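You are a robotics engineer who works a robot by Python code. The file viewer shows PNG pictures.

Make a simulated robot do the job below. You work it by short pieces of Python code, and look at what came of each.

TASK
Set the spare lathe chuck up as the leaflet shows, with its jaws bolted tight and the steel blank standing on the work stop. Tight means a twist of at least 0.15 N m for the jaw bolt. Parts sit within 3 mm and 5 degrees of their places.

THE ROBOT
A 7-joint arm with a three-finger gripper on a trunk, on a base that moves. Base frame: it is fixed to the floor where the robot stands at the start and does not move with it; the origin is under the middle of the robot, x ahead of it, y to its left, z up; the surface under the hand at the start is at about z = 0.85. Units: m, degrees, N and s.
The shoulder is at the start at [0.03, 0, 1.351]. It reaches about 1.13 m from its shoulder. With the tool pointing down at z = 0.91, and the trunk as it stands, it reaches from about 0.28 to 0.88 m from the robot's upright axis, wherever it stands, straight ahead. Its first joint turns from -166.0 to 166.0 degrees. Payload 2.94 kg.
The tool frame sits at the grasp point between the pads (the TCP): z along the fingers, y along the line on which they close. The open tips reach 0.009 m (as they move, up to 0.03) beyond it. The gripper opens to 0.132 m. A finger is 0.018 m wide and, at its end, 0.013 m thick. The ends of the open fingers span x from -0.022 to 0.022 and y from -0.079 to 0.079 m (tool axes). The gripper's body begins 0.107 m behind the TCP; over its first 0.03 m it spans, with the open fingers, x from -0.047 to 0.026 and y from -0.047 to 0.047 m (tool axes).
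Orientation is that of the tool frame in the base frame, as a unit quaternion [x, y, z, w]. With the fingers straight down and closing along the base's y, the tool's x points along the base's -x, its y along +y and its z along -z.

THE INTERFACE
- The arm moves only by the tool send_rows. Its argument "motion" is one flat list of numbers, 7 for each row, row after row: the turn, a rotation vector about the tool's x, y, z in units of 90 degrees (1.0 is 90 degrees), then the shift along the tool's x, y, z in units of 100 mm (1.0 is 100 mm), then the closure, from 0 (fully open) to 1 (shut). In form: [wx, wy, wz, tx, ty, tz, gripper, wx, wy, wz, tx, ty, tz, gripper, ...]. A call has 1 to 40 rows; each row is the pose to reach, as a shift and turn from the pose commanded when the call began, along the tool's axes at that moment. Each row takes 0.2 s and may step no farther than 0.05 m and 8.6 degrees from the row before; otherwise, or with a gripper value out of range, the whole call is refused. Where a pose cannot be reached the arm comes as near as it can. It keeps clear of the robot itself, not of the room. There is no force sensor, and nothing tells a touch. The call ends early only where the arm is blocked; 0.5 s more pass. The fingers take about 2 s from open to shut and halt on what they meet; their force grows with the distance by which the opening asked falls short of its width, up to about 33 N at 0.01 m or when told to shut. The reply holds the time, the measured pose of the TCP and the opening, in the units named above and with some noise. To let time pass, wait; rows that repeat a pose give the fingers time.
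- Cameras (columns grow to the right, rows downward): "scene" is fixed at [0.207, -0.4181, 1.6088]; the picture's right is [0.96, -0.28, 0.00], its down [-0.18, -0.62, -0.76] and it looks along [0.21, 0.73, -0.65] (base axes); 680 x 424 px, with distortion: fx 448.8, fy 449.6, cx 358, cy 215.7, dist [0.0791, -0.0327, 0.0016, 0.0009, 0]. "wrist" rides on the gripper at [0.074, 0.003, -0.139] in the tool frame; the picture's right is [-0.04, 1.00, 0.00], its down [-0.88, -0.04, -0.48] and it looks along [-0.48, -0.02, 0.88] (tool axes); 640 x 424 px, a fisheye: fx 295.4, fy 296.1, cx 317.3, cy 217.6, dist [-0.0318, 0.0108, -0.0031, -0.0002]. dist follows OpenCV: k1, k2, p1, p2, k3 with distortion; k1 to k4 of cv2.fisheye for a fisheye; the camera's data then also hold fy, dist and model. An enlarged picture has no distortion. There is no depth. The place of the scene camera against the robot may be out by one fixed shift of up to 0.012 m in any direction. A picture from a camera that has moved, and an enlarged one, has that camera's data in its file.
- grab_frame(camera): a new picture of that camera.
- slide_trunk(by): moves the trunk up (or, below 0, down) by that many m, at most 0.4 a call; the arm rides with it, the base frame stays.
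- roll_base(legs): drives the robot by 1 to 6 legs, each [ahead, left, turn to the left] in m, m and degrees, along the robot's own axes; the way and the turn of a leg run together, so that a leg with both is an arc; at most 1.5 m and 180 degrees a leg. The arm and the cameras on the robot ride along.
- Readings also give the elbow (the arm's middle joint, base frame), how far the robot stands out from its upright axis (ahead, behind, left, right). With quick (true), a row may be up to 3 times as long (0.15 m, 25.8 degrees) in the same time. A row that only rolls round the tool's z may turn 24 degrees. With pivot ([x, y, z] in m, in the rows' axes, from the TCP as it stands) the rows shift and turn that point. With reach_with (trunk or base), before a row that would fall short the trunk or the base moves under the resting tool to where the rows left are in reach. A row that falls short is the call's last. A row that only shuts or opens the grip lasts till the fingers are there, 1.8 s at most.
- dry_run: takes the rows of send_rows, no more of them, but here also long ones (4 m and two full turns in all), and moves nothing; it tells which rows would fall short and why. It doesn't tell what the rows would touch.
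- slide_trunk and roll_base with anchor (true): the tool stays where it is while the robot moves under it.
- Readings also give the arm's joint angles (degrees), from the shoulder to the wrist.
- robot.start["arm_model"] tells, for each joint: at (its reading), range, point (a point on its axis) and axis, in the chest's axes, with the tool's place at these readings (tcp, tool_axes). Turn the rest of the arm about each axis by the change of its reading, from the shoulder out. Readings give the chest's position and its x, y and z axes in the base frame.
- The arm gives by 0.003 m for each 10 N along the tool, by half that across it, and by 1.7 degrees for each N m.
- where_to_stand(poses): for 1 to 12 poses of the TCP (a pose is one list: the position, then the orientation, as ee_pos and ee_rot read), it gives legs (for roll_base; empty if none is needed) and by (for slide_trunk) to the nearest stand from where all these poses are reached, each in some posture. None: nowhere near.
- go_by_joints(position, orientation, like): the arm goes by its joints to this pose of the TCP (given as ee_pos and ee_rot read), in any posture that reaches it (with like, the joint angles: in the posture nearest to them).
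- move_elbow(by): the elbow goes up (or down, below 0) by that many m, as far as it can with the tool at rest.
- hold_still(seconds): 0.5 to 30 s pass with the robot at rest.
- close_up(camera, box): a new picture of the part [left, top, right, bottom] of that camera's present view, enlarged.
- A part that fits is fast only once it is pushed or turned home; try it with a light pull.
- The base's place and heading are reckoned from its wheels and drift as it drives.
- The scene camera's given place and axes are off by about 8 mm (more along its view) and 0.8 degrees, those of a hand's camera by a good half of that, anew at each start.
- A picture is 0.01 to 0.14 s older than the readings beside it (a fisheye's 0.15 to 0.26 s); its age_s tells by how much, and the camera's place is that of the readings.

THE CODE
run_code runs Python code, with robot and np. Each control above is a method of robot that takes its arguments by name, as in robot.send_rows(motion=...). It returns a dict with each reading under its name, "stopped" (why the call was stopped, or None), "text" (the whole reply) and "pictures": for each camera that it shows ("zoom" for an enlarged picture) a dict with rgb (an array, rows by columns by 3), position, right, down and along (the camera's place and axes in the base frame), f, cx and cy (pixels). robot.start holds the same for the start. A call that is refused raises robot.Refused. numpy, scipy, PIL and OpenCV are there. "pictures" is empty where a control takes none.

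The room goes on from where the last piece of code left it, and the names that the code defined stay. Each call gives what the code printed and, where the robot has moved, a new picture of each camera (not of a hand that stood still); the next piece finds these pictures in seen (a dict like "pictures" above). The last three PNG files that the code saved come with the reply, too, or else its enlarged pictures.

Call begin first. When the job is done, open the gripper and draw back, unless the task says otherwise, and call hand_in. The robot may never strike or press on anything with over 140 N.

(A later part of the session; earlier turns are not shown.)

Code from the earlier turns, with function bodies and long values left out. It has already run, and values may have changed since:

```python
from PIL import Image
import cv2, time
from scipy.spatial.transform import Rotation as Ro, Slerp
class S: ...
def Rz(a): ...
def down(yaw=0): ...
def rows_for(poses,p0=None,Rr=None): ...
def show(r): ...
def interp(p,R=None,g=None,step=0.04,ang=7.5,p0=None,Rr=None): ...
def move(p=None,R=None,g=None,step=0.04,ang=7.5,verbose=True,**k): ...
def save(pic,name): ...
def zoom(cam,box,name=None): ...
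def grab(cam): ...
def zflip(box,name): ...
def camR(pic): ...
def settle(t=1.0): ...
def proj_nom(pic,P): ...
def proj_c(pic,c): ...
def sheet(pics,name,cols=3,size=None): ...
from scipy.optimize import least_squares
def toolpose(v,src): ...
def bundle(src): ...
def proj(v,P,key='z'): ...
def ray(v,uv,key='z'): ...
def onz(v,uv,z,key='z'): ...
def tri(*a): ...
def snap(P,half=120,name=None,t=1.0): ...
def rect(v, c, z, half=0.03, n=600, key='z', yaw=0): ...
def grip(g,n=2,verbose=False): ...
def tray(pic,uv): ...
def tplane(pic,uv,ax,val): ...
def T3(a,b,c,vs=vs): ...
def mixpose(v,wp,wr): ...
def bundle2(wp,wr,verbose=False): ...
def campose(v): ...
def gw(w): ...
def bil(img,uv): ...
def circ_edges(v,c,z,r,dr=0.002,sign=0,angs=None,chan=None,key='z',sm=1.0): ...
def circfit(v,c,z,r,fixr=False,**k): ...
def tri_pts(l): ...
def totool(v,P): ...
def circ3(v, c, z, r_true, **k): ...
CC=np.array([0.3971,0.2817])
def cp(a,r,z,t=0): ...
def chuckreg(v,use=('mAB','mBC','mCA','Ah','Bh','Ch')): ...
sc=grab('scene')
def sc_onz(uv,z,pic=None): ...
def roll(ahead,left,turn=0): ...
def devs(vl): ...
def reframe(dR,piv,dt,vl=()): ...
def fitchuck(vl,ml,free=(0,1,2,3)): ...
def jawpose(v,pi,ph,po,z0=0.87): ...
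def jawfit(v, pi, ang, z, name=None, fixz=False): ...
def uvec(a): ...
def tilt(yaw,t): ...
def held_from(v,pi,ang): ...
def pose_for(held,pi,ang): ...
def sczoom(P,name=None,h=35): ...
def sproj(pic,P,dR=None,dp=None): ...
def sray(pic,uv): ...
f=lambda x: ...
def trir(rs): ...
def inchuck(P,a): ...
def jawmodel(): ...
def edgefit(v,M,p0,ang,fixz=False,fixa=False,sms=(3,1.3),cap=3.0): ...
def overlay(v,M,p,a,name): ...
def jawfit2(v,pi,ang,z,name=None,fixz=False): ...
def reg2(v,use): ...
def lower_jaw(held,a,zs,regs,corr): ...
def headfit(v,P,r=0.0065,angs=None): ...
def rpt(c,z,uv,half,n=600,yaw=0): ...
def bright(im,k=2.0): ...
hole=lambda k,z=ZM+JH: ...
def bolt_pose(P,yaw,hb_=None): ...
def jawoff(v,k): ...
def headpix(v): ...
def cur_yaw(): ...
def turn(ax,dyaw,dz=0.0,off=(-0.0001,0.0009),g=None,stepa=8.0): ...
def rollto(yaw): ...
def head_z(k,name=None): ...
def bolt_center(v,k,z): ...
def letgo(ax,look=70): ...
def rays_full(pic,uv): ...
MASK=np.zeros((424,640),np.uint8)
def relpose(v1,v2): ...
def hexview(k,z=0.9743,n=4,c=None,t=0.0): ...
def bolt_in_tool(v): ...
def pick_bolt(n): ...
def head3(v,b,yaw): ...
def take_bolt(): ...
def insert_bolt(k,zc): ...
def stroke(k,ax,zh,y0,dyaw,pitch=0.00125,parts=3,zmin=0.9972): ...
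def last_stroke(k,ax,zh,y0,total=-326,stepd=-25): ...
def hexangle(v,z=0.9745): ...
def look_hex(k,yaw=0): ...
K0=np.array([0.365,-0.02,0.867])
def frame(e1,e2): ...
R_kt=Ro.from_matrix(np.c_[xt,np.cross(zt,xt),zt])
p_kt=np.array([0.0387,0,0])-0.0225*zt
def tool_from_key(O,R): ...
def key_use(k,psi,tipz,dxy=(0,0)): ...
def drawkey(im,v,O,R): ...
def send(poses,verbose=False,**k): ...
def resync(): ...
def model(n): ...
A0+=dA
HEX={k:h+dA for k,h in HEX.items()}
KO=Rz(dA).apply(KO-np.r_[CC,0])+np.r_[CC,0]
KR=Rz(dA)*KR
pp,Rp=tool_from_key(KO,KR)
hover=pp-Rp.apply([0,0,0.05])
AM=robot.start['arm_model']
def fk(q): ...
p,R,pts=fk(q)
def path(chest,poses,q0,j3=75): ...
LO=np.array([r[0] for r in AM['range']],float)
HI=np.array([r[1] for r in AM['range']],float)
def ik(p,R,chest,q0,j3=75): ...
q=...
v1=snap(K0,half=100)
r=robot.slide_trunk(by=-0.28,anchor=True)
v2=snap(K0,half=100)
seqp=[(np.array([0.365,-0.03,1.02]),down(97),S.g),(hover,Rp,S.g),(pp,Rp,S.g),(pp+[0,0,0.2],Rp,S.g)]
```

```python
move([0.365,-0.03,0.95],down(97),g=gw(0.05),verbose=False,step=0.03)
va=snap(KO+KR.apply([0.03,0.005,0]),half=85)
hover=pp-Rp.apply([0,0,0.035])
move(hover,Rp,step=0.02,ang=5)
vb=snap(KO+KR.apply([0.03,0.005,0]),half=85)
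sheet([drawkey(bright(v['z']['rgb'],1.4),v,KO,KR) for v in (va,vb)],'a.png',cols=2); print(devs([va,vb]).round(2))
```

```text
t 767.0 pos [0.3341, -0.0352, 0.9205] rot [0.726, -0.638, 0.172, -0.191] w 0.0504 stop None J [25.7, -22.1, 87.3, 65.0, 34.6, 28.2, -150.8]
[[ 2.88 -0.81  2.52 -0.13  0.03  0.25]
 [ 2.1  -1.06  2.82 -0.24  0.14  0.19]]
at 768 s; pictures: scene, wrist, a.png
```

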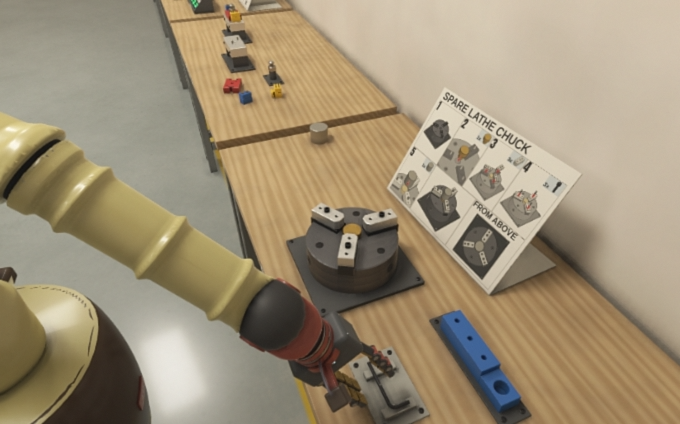

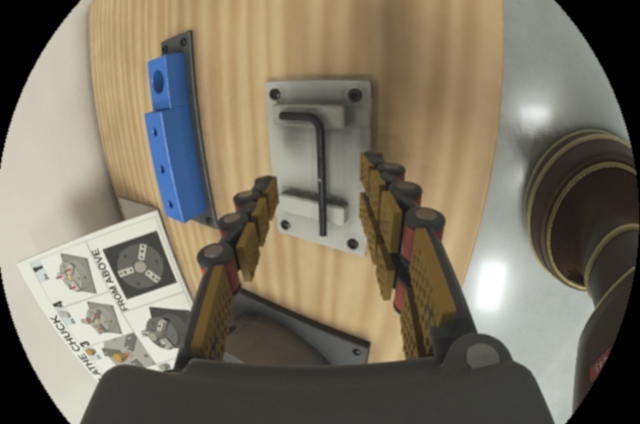

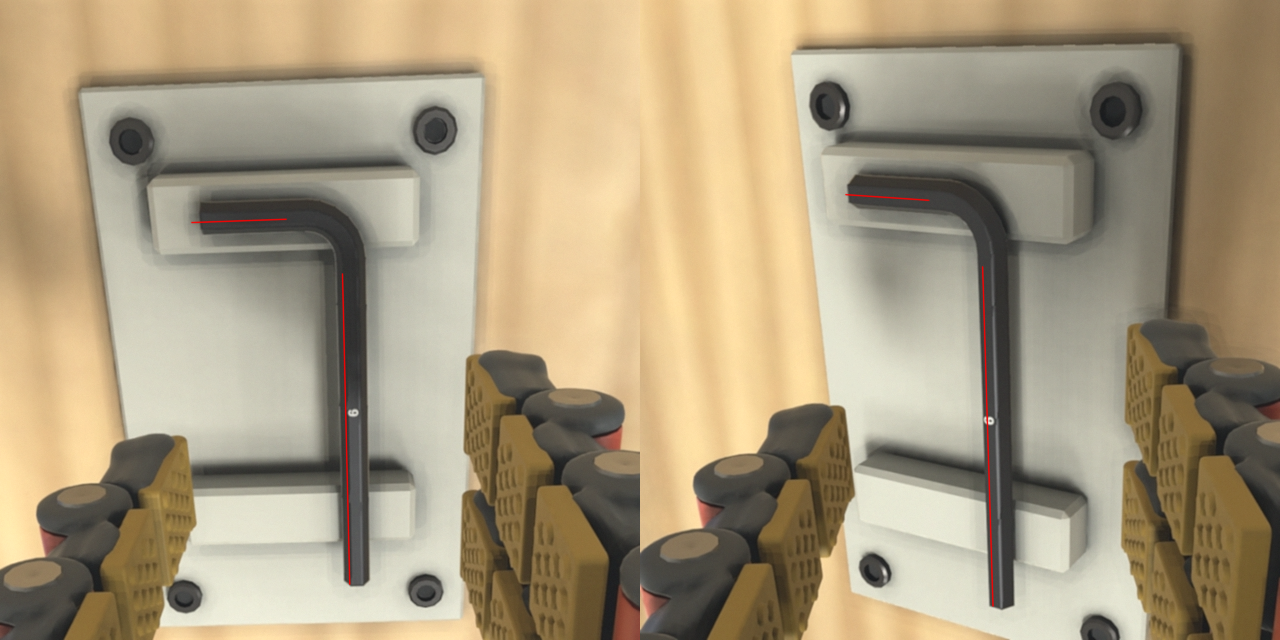

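```python
reframe(Rz(0.32),S.p.copy(),np.zeros(3),[va,vb])
Xm,e=tri((va,(353,412)),(vb,(349,421))); print(Xm,e)
for a_,b_ in [((435,129),(1116,109)),((130,141),(828,105)),((184,596),(874,569)),((357,583),(1002,606))]: print(tri((va,np.array(a_)),(vb,np.array(b_)%640)))
l=[onz(va,uv,Xm[2]-0.003) for uv in [(350,280),(357,575)]]; d=l[1]-l[0]; ka=np.degrees(np.arctan2(d[1],d[0])); print(ka)
KO=Xm-[0,0,0.003]-0.0437*uvec(ka); KR=frame(uvec(ka),uvec(ka-90)); KO0,KR0=KO.copy(),KR
pp,Rp=tool_from_key(KO,KR)
grip(gw(0.0135),3)
move(pp-Rp.apply([0,0,0.014]),Rp,step=0.008)
v=snap(KO+KR.apply([0.03,0.005,0]),half=70); im1=drawkey(bright(v['z']['rgb'],1.4),v,KO,KR)
Image.fromarray(im1).save('a.png'); sczoom(KO+KR.apply([0.03,0,0]),'b.png');
```

```text
[ 0.3583 -0.0251  0.8697] [np.float64(0.07), np.float64(0.07)]
(array([ 0.3461, -0.087 ,  0.853 ]), [np.float64(0.09), np.float64(0.09)])
(array([ 0.4145, -0.0783,  0.8525]), [np.float64(0.13), np.float64(0.13)])
(array([0.3997, 0.0393, 0.8522]), [np.float64(0.5), np.float64(0.5)])
(array([0.3522, 0.0229, 0.8665]), [np.float64(0.2), np.float64(0.2)])
97.37274028918517
t 770.7 pos [0.3416, -0.0337, 0.9014] rot [0.726, -0.639, 0.171, -0.191] w 0.0131 stop None J [25.1, -18.4, 88.2, 62.8, 36.9, 26.2, -152.9]
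at 772 s; pictures: scene, wrist, a.png, b.png
```

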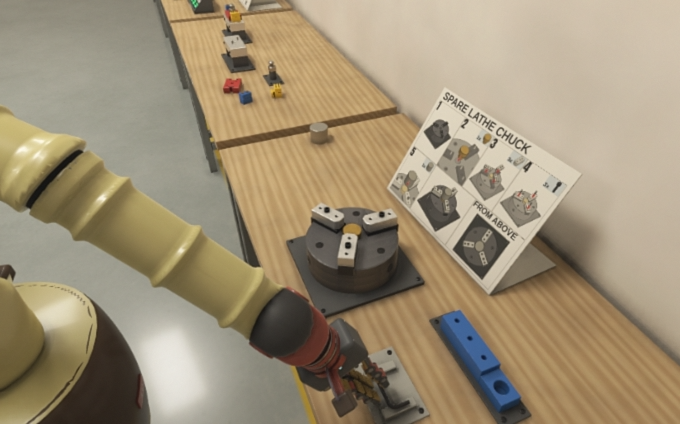

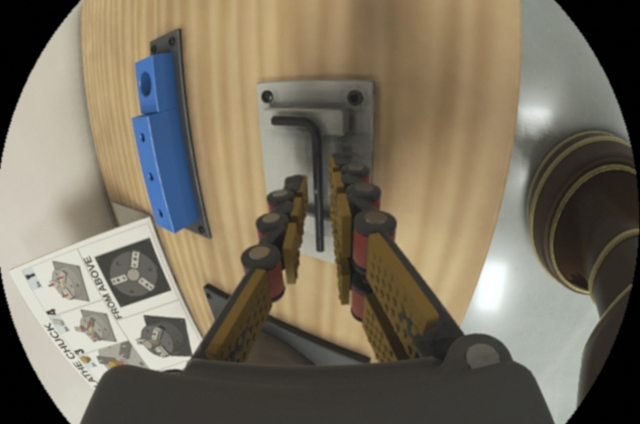

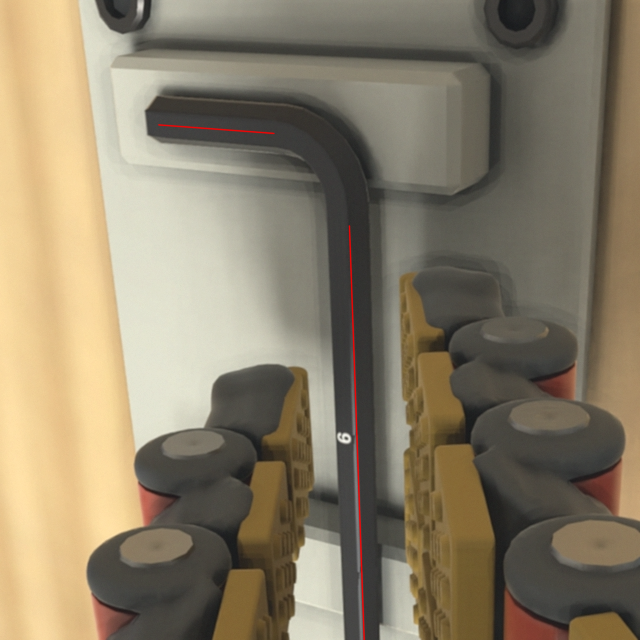

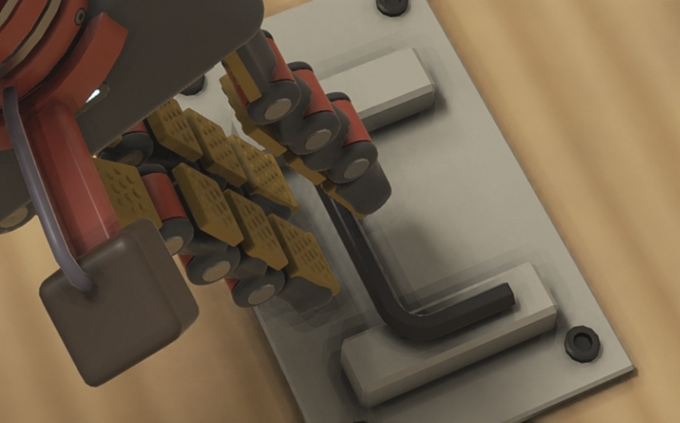

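```python
move(pp,Rp,step=0.004)
v1=snap(KO+KR.apply([0.03,0.005,0]),half=70); print(devs([v1]).round(2))
r=grip(1.0,4,True)
v2=snap(KO+KR.apply([0.03,0.005,0]),half=70,t=0.6); z2=sczoom(KO+KR.apply([0.03,0,0]),'b.png')
move(S.p+[0,0,0.01],step=0.003,verbose=False); move(S.p+[0,0,0.04],step=0.015)
v3=snap(KO+KR.apply([0.03,0.005,0])+[0,0,0.05],half=70)
sheet([drawkey(bright(v['z']['rgb'],1.4),v,KO+[0,0,dz],KR) for v,dz in ((v1,0),(v2,0),(v3,0.05))],'a.png')
z3=sczoom(KO+KR.apply([0.03,0,0])+[0,0,0.05],'c.png')
```

```text
t 772.9 pos [0.3502, -0.0336, 0.8892] rot [0.726, -0.638, 0.17, -0.192] w 0.0131 stop None J [24.7, -15.1, 88.4, 61.2, 39.2, 24.5, -155.2]
[[ 2.39 -1.4   3.37 -0.28  0.2  -0.07]]
t 775.6 pos [0.3503, -0.0338, 0.8893] rot [0.726, -0.638, 0.17, -0.192] w 0.0064 stop None J [24.7, -15.0, 88.3, 61.2, 39.1, 24.5, -155.1]
t 778.8 pos [0.3497, -0.0332, 0.9399] rot [0.726, -0.638, 0.17, -0.192] w 0.0064 stop None J [24.7, -17.1, 83.7, 65.2, 35.7, 26.6, -151.3]
at 780 s; pictures: scene, wrist, b.png, a.png, c.png
```

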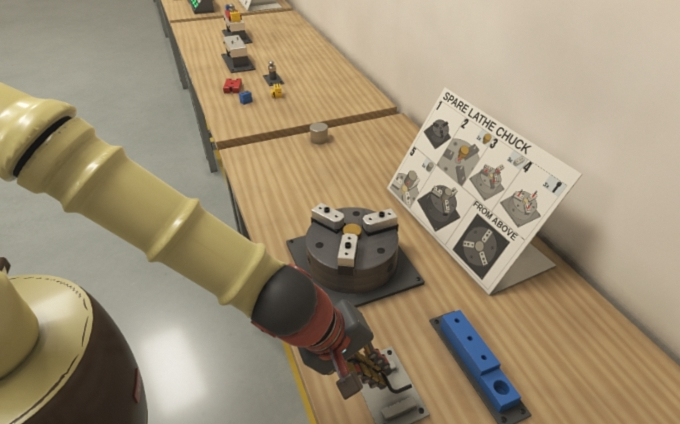

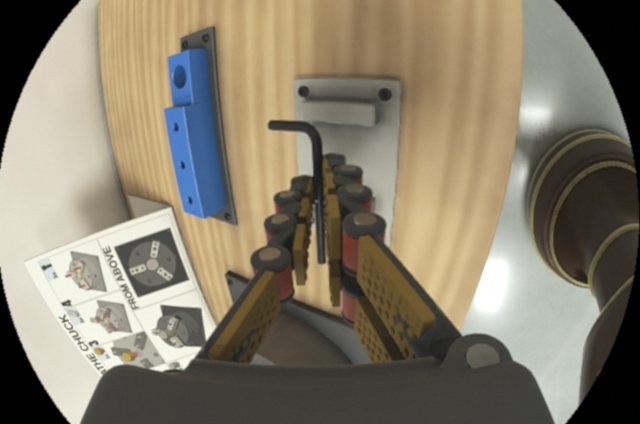

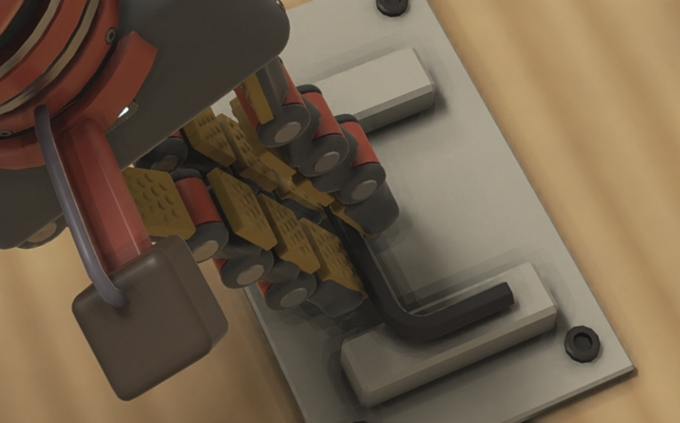

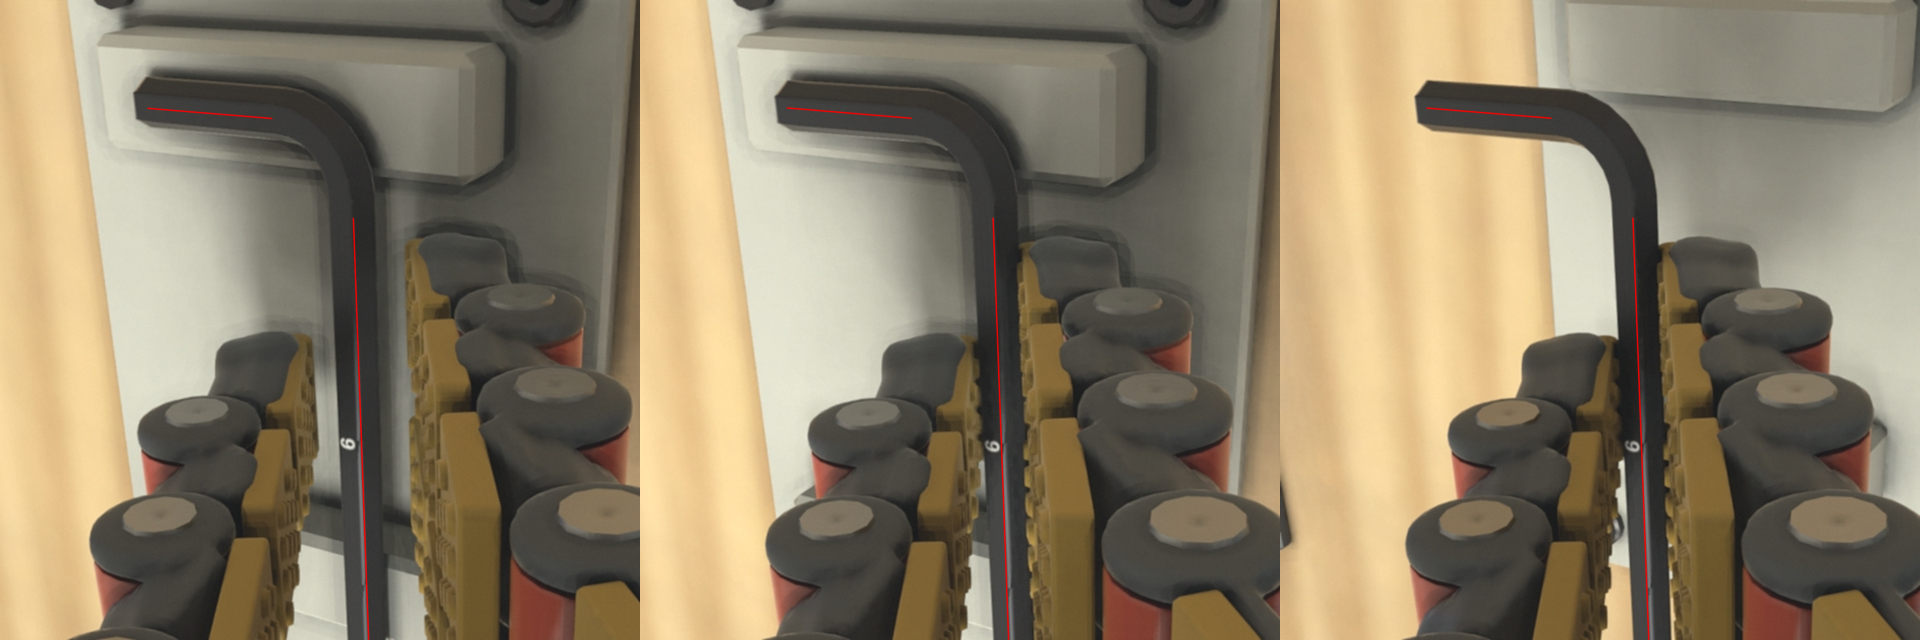

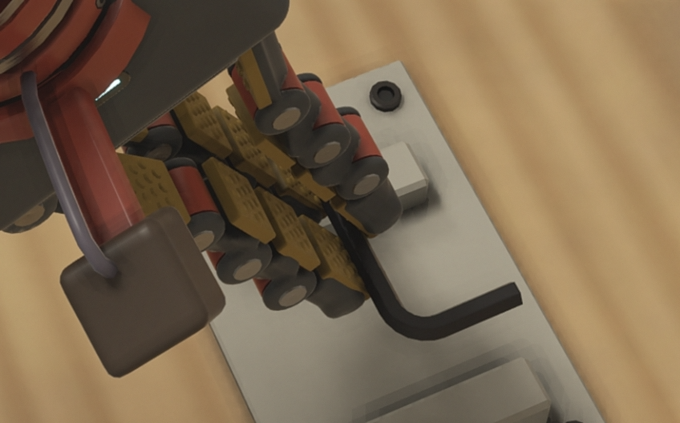

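```python
def checked(poses,step=0.035,ang=7,verbose=True):
    t=robot.dry_run(motion=rows_for([(p,R,S.g) for p,R in poses]))['text']
    if 'every row' not in t: print(t); raise RuntimeError('dry run')
    for p,R in poses: r=move(p,R,step=step,ang=ang,verbose=verbose)
k='A'; psi=HEX[k]+180
checked([(np.array([0.37,0.0,1.08]),down(97)),(np.array([0.37,0.2,1.12]),down(97)),tool_from_key(*key_use(k,psi,1.05)),tool_from_key(*key_use(k,psi,1.0))])
O,R=key_use(k,psi,1.0)
v=snap(hole(k,1.0),half=70); Image.fromarray(drawkey(bright(v['z']['rgb'],1.3),v,O,R)).save('a.png'); print(devs([v]).round(2))
zs=sczoom(hole(k,1.0),'b.png',h=40)
```

```text
t 781.3 pos [0.3721, -0.0001, 1.0813] rot [0.748, -0.664, 0.0, 0.001] w 0.0064 stop None J [14.6, 3.1, 52.6, 56.3, 0.0, 67.7, -111.6]
t 783.2 pos [0.3731, 0.1971, 1.1211] rot [0.748, -0.664, 0.0, 0.0] w 0.0064 stop None J [-4.0, -0.3, 50.0, 59.1, 0.0, 70.9, -92.9]
t 787.7 pos [0.4268, 0.2966, 1.0964] rot [0.857, 0.126, 0.071, 0.494] w 0.0064 stop None J [-31.4, 23.6, 40.9, 55.7, -56.9, 86.2, -146.7]
t 789.1 pos [0.4271, 0.2961, 1.0461] rot [0.858, 0.126, 0.071, 0.494] w 0.0064 stop None J [-31.4, 26.7, 42.2, 55.6, -57.2, 83.8, -143.1]
[[ 3.68 -1.8   1.82  0.1   0.16 -0.4 ]]
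at 790 s; pictures: scene, wrist, a.png, b.png
```

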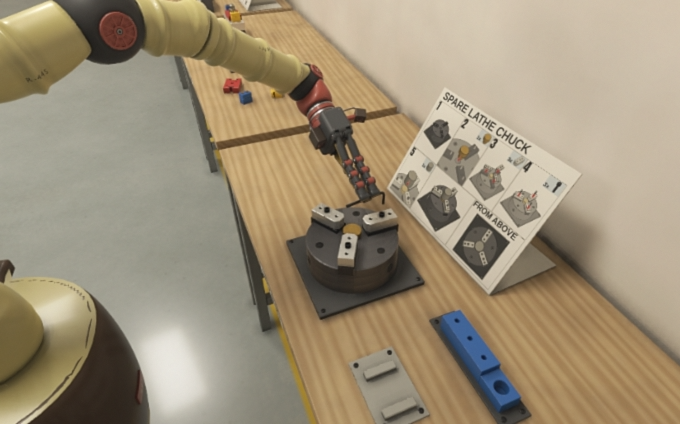

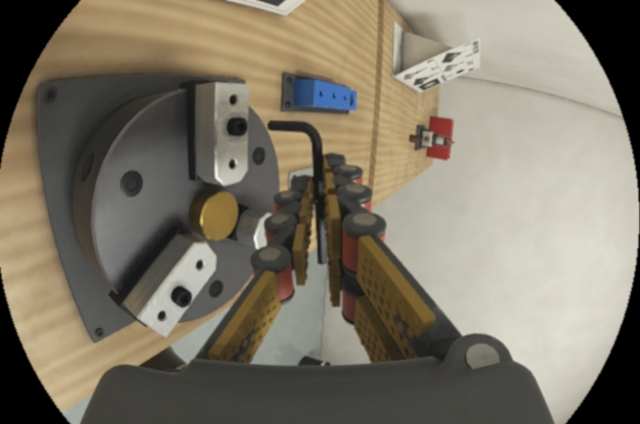

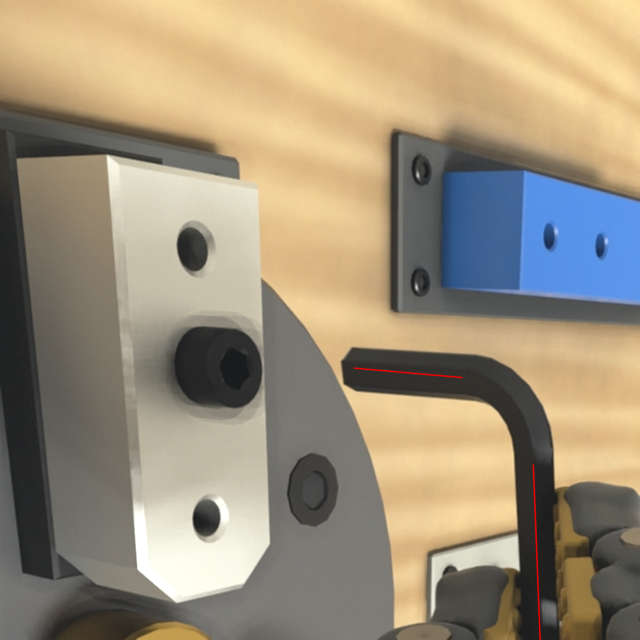

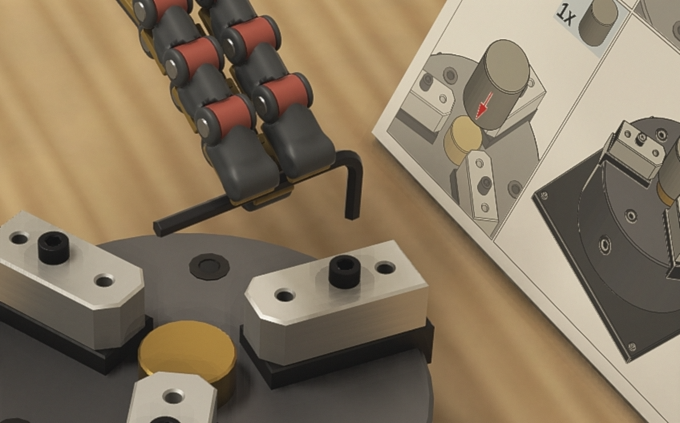

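```python
def keymove(k,psi,tipz,dxy,step=0.004,ang=3,verbose=False):
    return move(*tool_from_key(*key_use(k,psi,tipz,dxy)),step=step,ang=ang,verbose=verbose)
def up(im,c,h=60,s=5):
    x,y=int(round(c[0])),int(round(c[1])); return cv2.resize(im[y-h:y+h,x-h:x+h],None,fx=s,fy=s,interpolation=cv2.INTER_CUBIC),(x-h,y-h,s)
def avgzoom(cam,box,n=3):
    l=[zoom(cam,box) for i in range(n)]; p=dict(l[0]); p['rgb']=np.mean([x['rgb'].astype(np.float32) for x in l],0); return p
def gam(im): return np.clip(255*(im/255.0)**0.55,0,255).astype(np.uint8)
def keylook(k,name='a.png',t=0.8):
    P=hole(k,0.979); v=snap(P,half=50,t=t); u,w=proj(v,P,'full')[0]; v['z']=avgzoom('wrist',[u-50,w-50,u+50,w+50])
    u,w=proj_nom(sc,P)[0]; zs=avgzoom('scene',[u-40,w-25,u+40,w+25])
    a,ma=up(gam(v['z']['rgb']),proj(v,P)[0],160,2); b,mb=up(gam(zs['rgb']),sproj(zs,P)[0],64,5)
    Image.fromarray(np.hstack([a,b])).save(name); v['zs']=zs; v['ma']=ma; v['mb']=mb; return v
def keyoff(k,v,ws,wt,ss,st):
    f=lambda uv,m:(np.array(uv,float)%640+0.5)/m[2]-0.5+m[:2]
    H=hole(k,0.9745); dw=f(wt,v['ma'])-f(ws,v['ma']); ds=f(st,v['mb'])-f(ss,v['mb'])
    s=least_squares(lambda d:np.r_[(proj(v,H+d)-proj(v,H))[0]-dw,2*((sproj(v['zs'],H+d)-sproj(v['zs'],H))[0]-ds)],np.zeros(3),x_scale=0.001)
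    print('tip - socket mm',(s.x*1000).round(2),'res',s.fun.round(1)); return s.x
dxy=np.array([-0.001,0.0])
keymove(k,psi,0.982,dxy,step=0.006); v=keylook(k); print(devs([v]).round(2))
```

```text
[[ 4.27 -2.28  2.53  0.12  0.16 -0.38]]
at 792 s; pictures: scene, wrist, a.png
```

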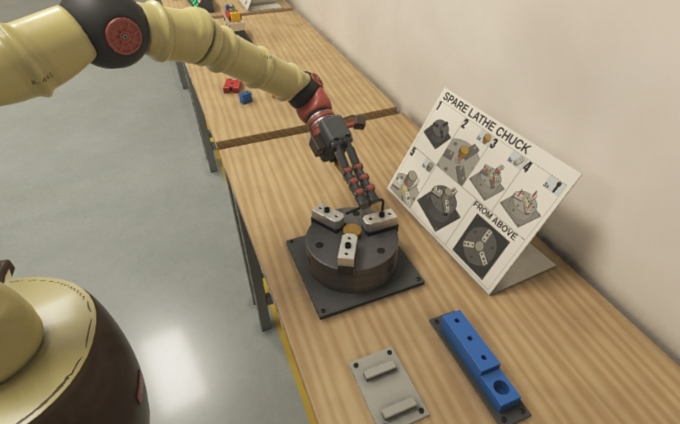

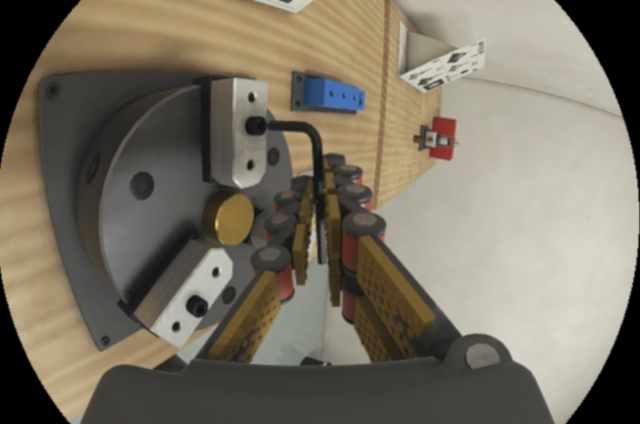

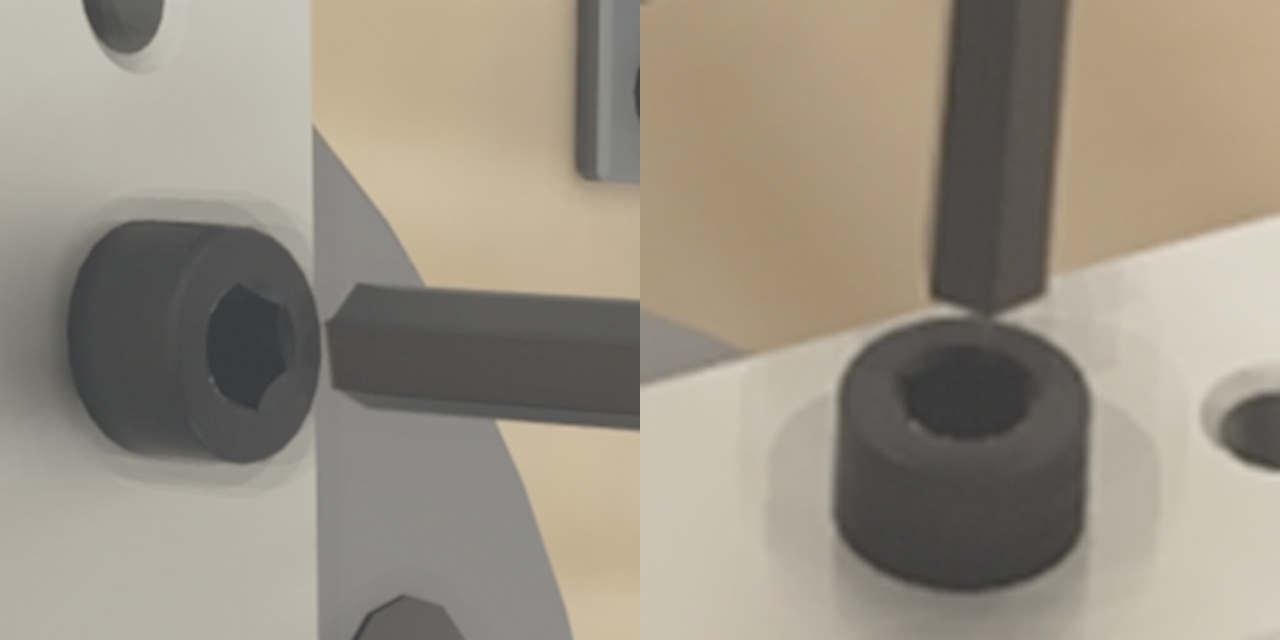

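```python
d=keyoff(k,v,(249,346),(367,346),(964,391),(989,274))
dxy=dxy-d[:2]; z0=0.982-d[2]; print('socket top at cmd tipz',z0,dxy)
keymove(k,psi,z0+0.0025,dxy,step=0.002); v=keylook(k); print(devs([v]).round(2))
```

```text
tip - socket mm [ 0.66 -0.6   8.11] res [ 0.4 -0.8 -1.   0.3]
socket top at cmd tipz 0.9738921486780698 [-0.0017  0.0006]
[[ 3.4  -2.83  2.32  0.09  0.19 -0.44]]
at 794 s; pictures: scene, wrist, a.png
```

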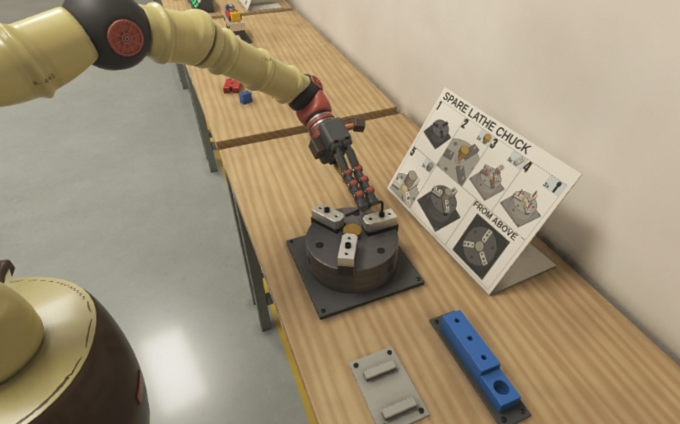

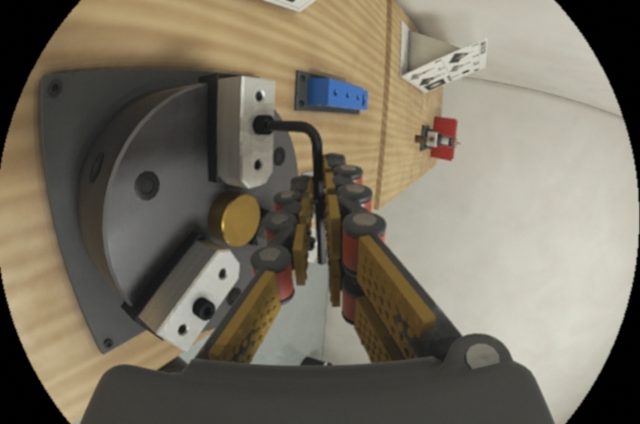

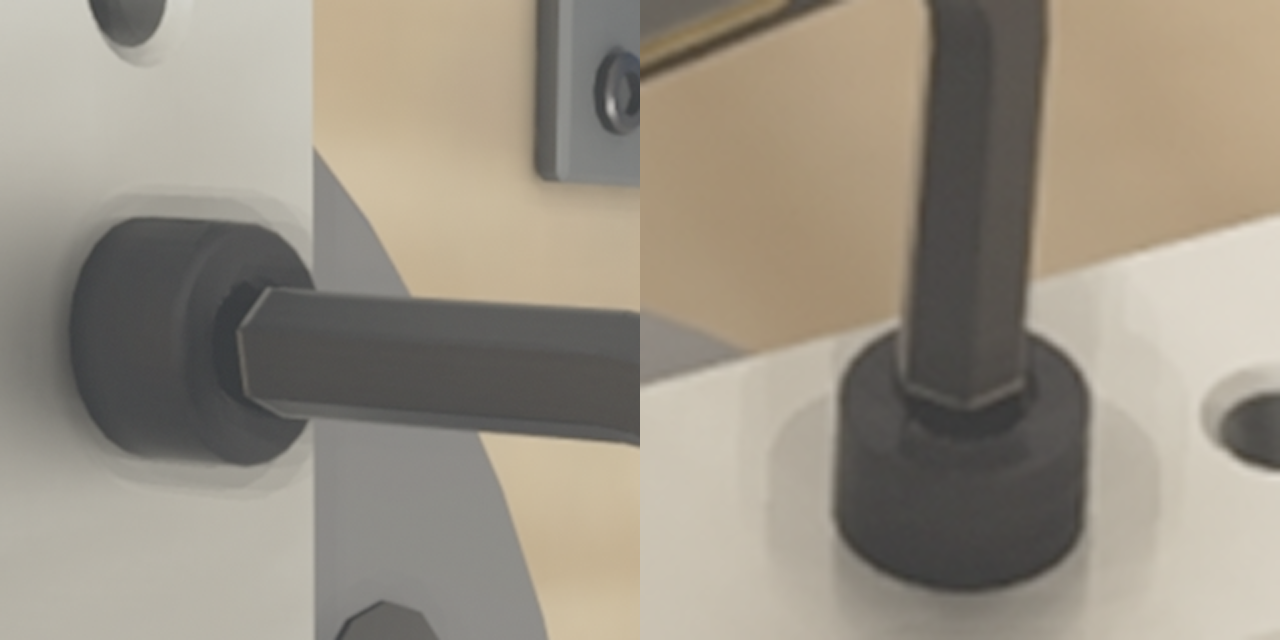

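```python
d=keyoff(k,v,(254,346),(277.5,352),(964,391),(964,362))
dxy=dxy-d[:2]*0.8; z0=z0+0.0025-d[2]; print(z0,dxy)
keymove(k,psi,z0+0.0015,dxy,step=0.001)
keymove(k,psi,z0-0.002,dxy,step=0.001); v1=keylook(k,'a.png'); print(devs([v1]).round(2))
keymove(k,psi,z0-0.005,dxy,step=0.001); v2=keylook(k,'b.png'); print(devs([v2]).round(2)); print(relpose(v1,v2).round(2))
```

```text
tip - socket mm [-0.15  0.12  1.84] res [ 0.3 -0.7 -0.8  0.2]
0.9745507052413992 [-0.0015  0.0005]
[[ 3.66 -2.34  2.46  0.12  0.14 -0.36]]
[[ 4.06 -2.37  2.69  0.15  0.11 -0.33]]
[ 0.11  0.02  0.09  0.03  0.06 -3.23 85.    0.1 ]
at 798 s; pictures: scene, wrist, a.png, b.png
```

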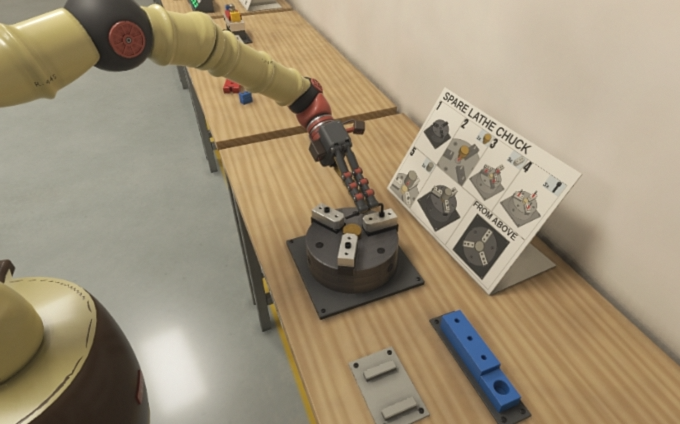

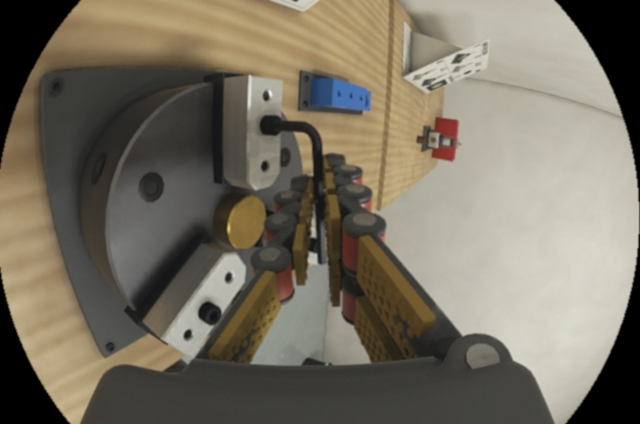

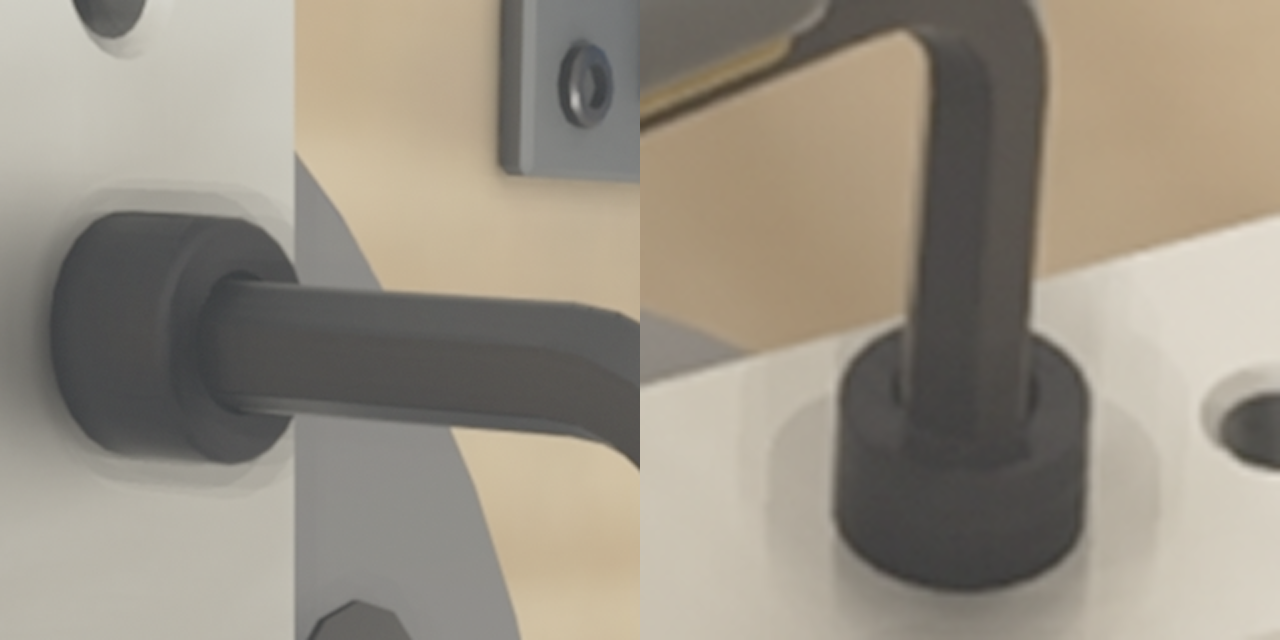

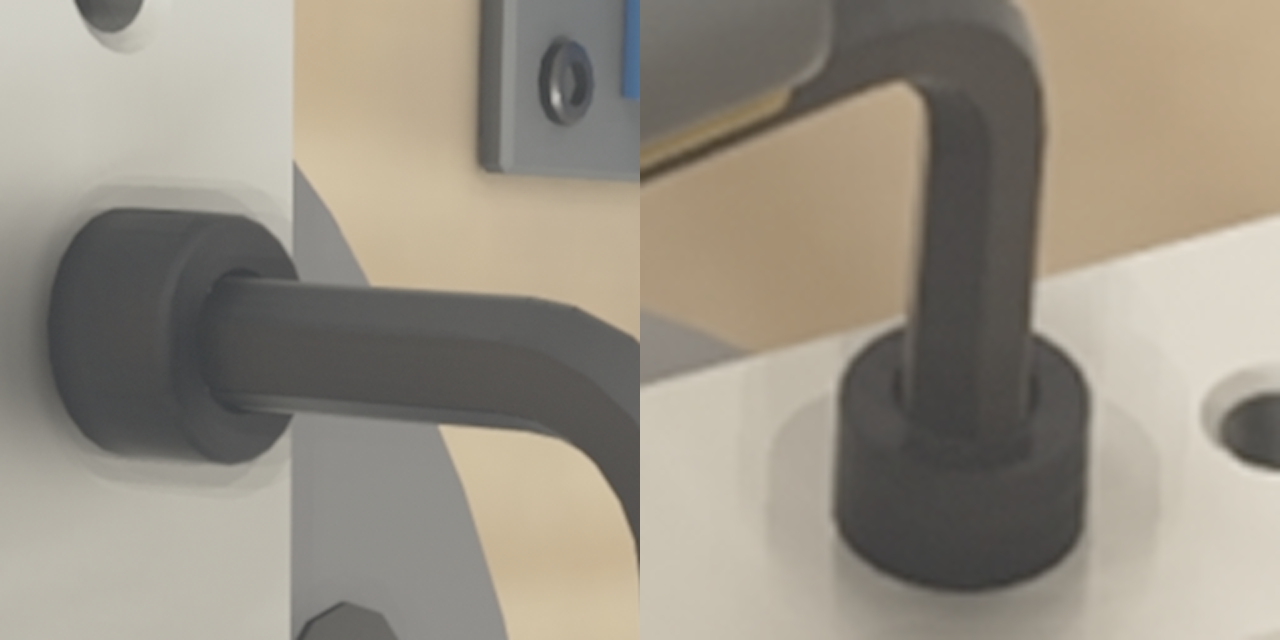

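```python
def keyshot(t=0.5):
    r=settle(t); v=dict(r=r,full=grab('wrist'),cmd=(S.p.copy(),S.R)); v['z']=avgzoom('wrist',[235,100,385,280],2); return v
def keyinhand(v):
    # long arm: lateral place at rows; mark position; short arm's row
    g=v['z']['rgb'].mean(2); vt=dict(cmd=(np.zeros(3),Ro.identity()),z=v['z'])
    Rt=R_kt.inv(); P=lambda q:Rt.apply(np.array(q)-p_kt)
    u=proj(vt,P([0.0437,0,-0.003]))[0]; x,y=int(u[0]),int(u[1]); w=g[y-25:y+25,x-9:x+9]; w=np.clip(w-(w.max()*0.6),0,None)
    yy,xx=np.mgrid[0:50,0:18]; return np.array([(xx*w).sum()/w.sum()+x-9,(yy*w).sum()/w.sum()+y-25]).round(1)
def twist(v,v0,k,psi_now):
    d=devs([v])[0]-v0; t=uvec(psi_now+90)
    Fv=v['cmd'][1].inv().apply(d[:3])*np.array([1/0.15,1/0.15,1/0.3]); Fw=v['cmd'][1].apply(Fv)
    arm=v['cmd'][0]-hole(k); return d,d[5]/1.7,np.cross(arm,Fw)[2]
zin=z0-0.0055; keymove(k,psi,zin,dxy,step=0.001)
KS=[keyshot()]; base=np.mean(devs([v1,v2,KS[0]]),0); print(base.round(2),keyinhand(KS[0]))
ps_=psi
for i in range(5):
    ps_-=3; keymove(k,ps_,zin,dxy,ang=1.0); v=keyshot(); KS.append(v); d,m,mf=twist(v,base,k,ps_)
    print(round(ps_-psi,1),d.round(2),'couple %.2f force %.2f'%(m,mf),v['r']['grip_width'],keyinhand(v))
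    if m+mf>0.45 or v['r']['grip_width']>0.0072: break
sheet([gam(v['z']['rgb']) for v in KS],'a.png')
```

```text
[ 3.93 -2.36  2.79  0.19  0.11 -0.31] [337.2 387.4]
-3.0 [-0.33  0.44 -0.33 -0.39 -0.28  0.25] couple 0.15 force -0.08 0.0064 [337.2 387.4]
-6.0 [ 0.17  0.26  0.49 -0.65 -0.23  0.47] couple 0.28 force -0.04 0.0064 [338.1 390.2]
-9.0 [-0.35 -0.21 -0.6  -0.44  0.15  0.46] couple 0.27 force 0.04 0.0064 [337.4 387.7]
-12.0 [-0.66 -0.01  0.29 -0.41  0.09  0.5 ] couple 0.30 force 0.10 0.0065 [337.4 387.9]
-15.0 [-1.12 -0.59 -0.28 -0.48  0.22  0.37] couple 0.22 force 0.23 0.0065 [337.5 386.8]
at 806 s; pictures: scene, wrist, a.png
```

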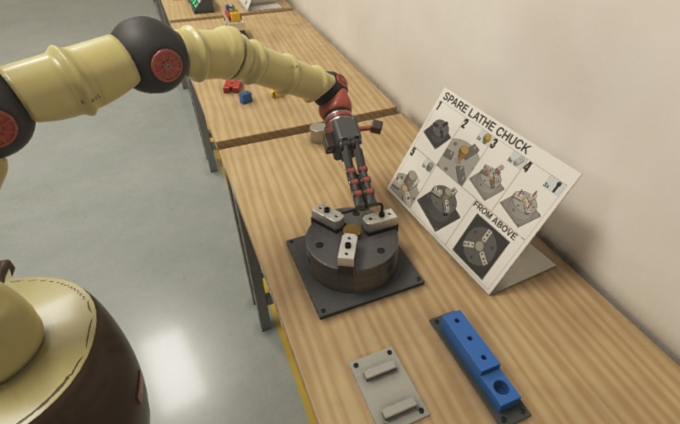

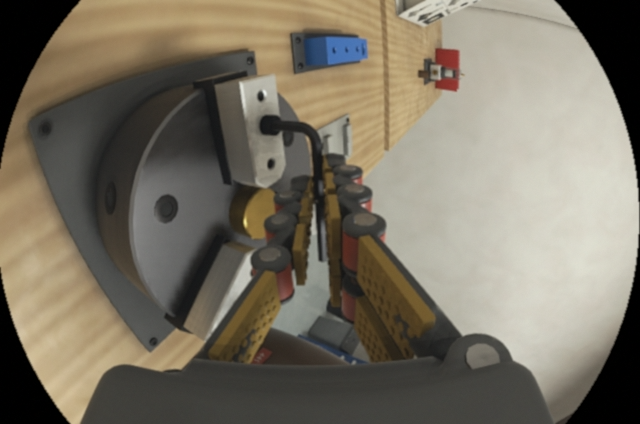

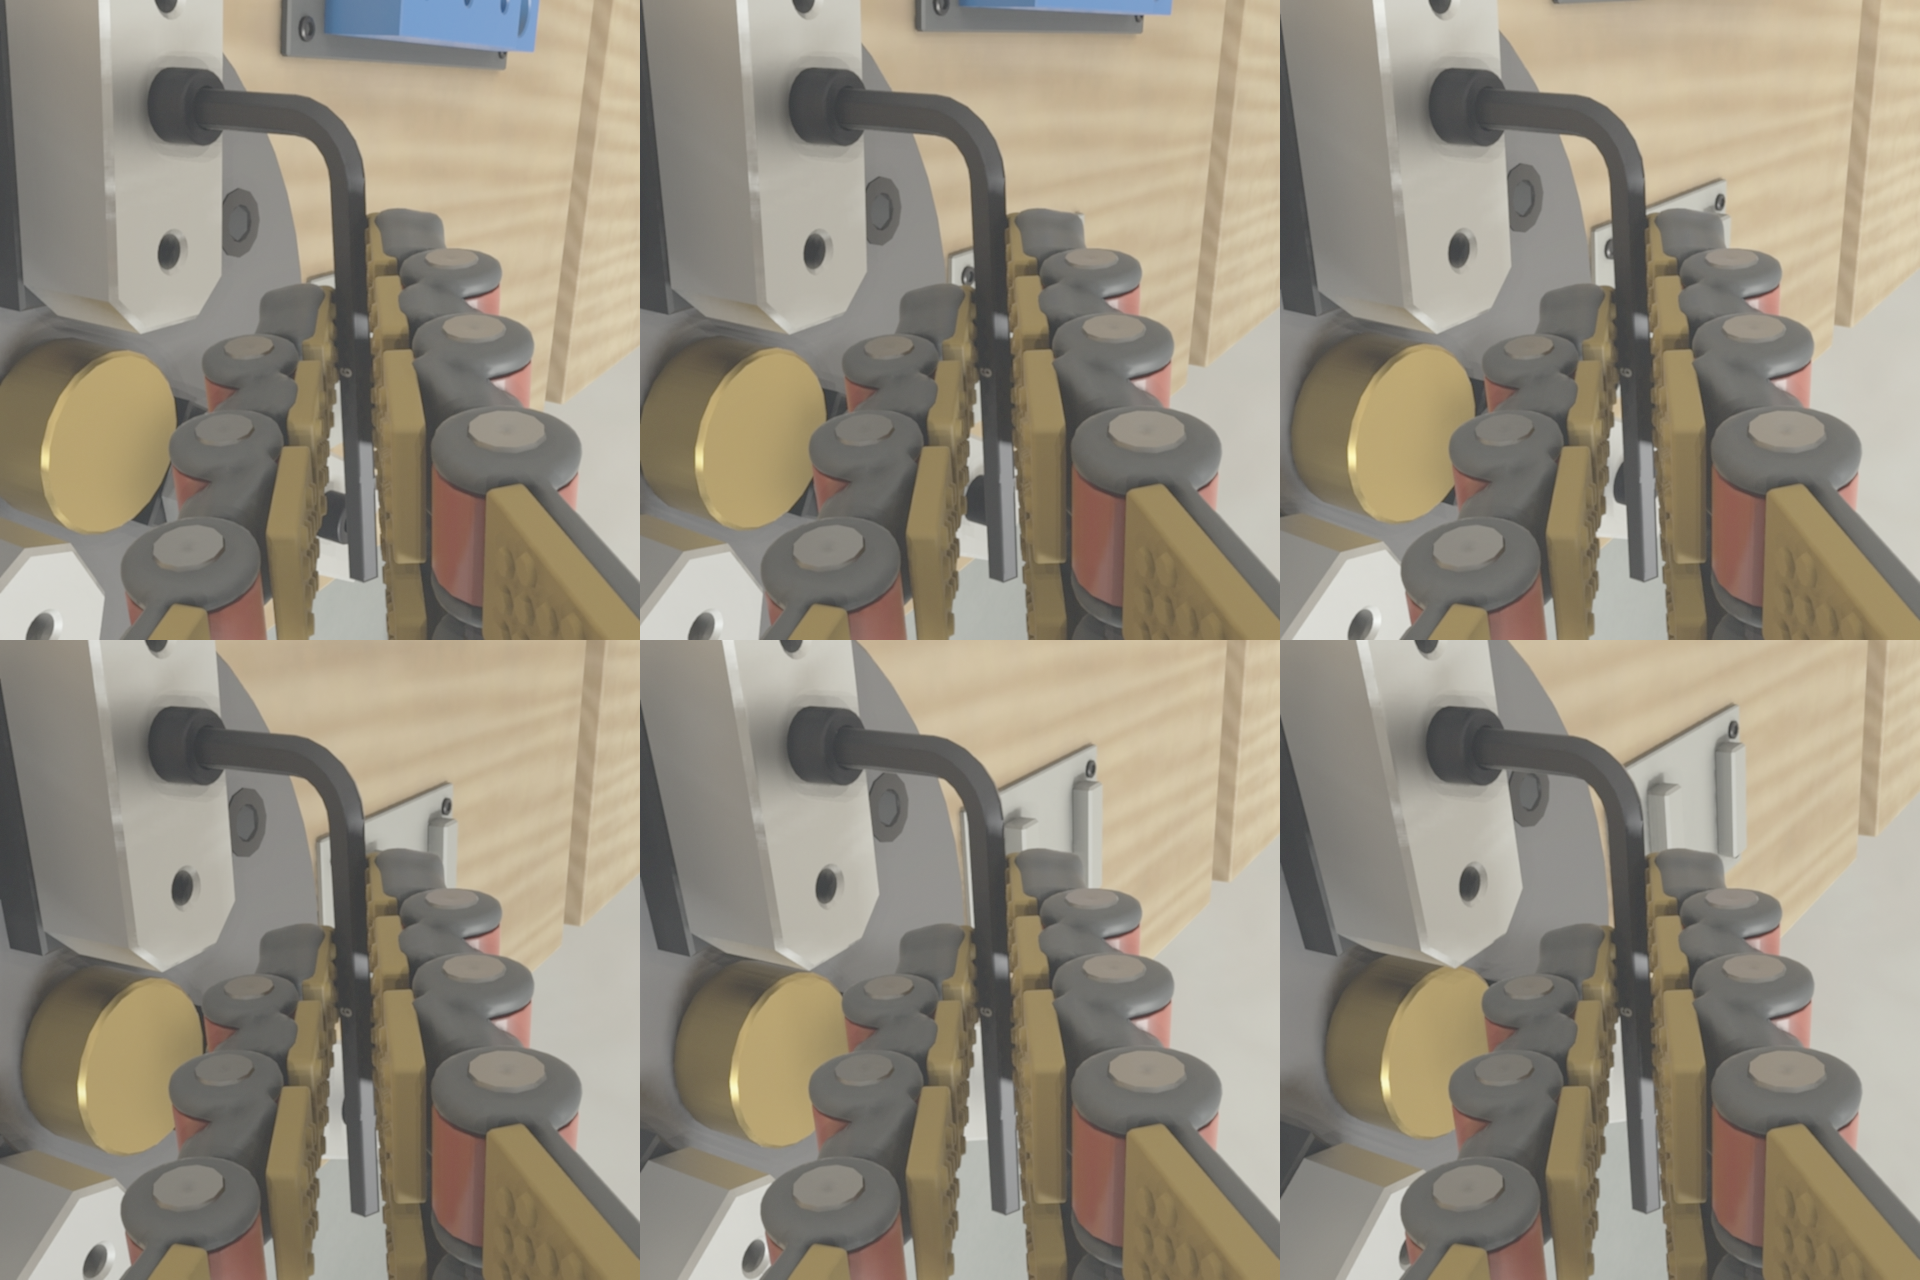

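```python
MASK2=MASK.copy(); cv2.rectangle(MASK2,(268,112),(340,160),0,-1)
def relpose(v1,v2):
    g1=cv2.cvtColor(v1['full']['rgb'],cv2.COLOR_RGB2GRAY); g2=cv2.cvtColor(v2['full']['rgb'],cv2.COLOR_RGB2GRAY)
    g2=np.clip(g2*(g1[MASK2>0].mean()/g2[MASK2>0].mean()),0,255).astype(np.uint8)
    p1=cv2.goodFeaturesToTrack(g1,300,0.015,6,mask=MASK2,blockSize=5)
    p2,st,er=cv2.calcOpticalFlowPyrLK(g1,g2,p1,None,winSize=(11,11),maxLevel=3,criteria=(3,50,0.001))
    ok=st[:,0]==1; p1=p1[ok,0].astype(float); p2=p2[ok,0].astype(float)
    pc,Rc=campose(v1); d=Rc.apply(rays_full(v1['full'],p1))
    ts=np.arange(0.08,1.6,0.001); X=pc+d[:,None,:]*ts[None,:,None]; Q=(X-np.r_[CC,0])@Rz(A0).as_matrix(); rr=np.hypot(Q[...,0],Q[...,1]); z=Q[...,2]
    hit=(z<0.85)|((rr<0.1)&(z<0.933))|((np.abs(Q[...,0])<0.12)&(np.abs(Q[...,1])<0.12)&(z<0.862))|((rr<0.02)&(z<0.95))
    for a in (0,120,-120):
        q=Q@Rz(a).as_matrix(); hit|=(q[...,0]>0.028)&(q[...,0]<0.103)&(np.abs(q[...,1])<0.017)&(z<0.9665)
    i=hit.argmax(1); Qh=Q[np.arange(len(i)),i]; keep=hit.any(1)&(Qh[:,0]>-0.19)&(Qh[:,0]<0.45)
    X=X[np.arange(len(i)),i][keep]; p2=p2[keep]; piv=v1['cmd'][0]
    def f(x):
        dR=Ro.from_rotvec(x[:3]); return (proj_c(v1['full'],(dR*Rc).inv().apply(X-(piv+dR.apply(pc-piv)+x[3:])))-p2).ravel()
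    s=least_squares(f,np.zeros(6),loss='cauchy',f_scale=0.15,x_scale=0.001)
    return np.r_[np.degrees(s.x[:3]),s.x[3:]*1000,len(X),np.median(np.abs(s.fun))]
def lagstep(a,b):
    m=relpose(a,b); c=np.r_[(b['cmd'][1]*a['cmd'][1].inv()).as_rotvec(degrees=True),(b['cmd'][0]-a['cmd'][0])*1000]
    return m[:6]-c,m[6:]
cum=np.zeros(6)
for a,b in zip(KS[:-1],KS[1:]):
    l,q=lagstep(a,b); cum+=l; print('rot',cum[:3].round(2),'pos',cum[3:].round(2),q.round(2))
print('pull')
zs0=sczoom(hole(k,0.995),h=25); ZS=[zs0]; pull=0
for i in range(2):
    pull+=0.001; t=uvec(ps_-90)
    keymove(k,ps_,zin+0.25*pull,dxy+t[:2]*pull); v=keyshot(); l,q=lagstep(KS[-1],v); KS.append(v); cum+=l
    print(pull,'step',l.round(2),'cum',cum.round(2),q.round(2),v['r']['grip_width']); ZS.append(sczoom(hole(k,0.995),h=25))
sheet([gam(v['z']['rgb']) for v in KS[-3:]],'a.png'); sheet([gam(z['rgb'][:,20:660]) for z in ZS],'b.png')
```

```text
rot [-0.45 -0.22  0.32] pos [-0.38  0.12 -0.47] [83.    0.13]
rot [-0.64 -0.25  0.49] pos [-0.45  0.28 -0.33] [85.    0.14]
rot [-0.47  0.15  0.62] pos [-0.55 -0.64 -0.41] [90.    0.14]
rot [-0.49  0.08  0.52] pos [-0.81 -0.99 -0.58] [86.    0.15]
rot [-0.56  0.24  0.41] pos [-0.91 -1.36 -0.6 ] [93.    0.15]
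pull
0.001 step [-0.03 -0.12 -0.1  -0.04 -0.87 -0.34] cum [-0.59  0.12  0.32 -0.94 -2.23 -0.95] [87.    0.04] 0.0065
0.002 step [-0.07 -0.02 -0.14  0.03 -0.82 -0.35] cum [-0.66  0.1   0.17 -0.91 -3.05 -1.3 ] [90.    0.04] 0.0065
at 808 s; pictures: scene, wrist, a.png, b.png
```

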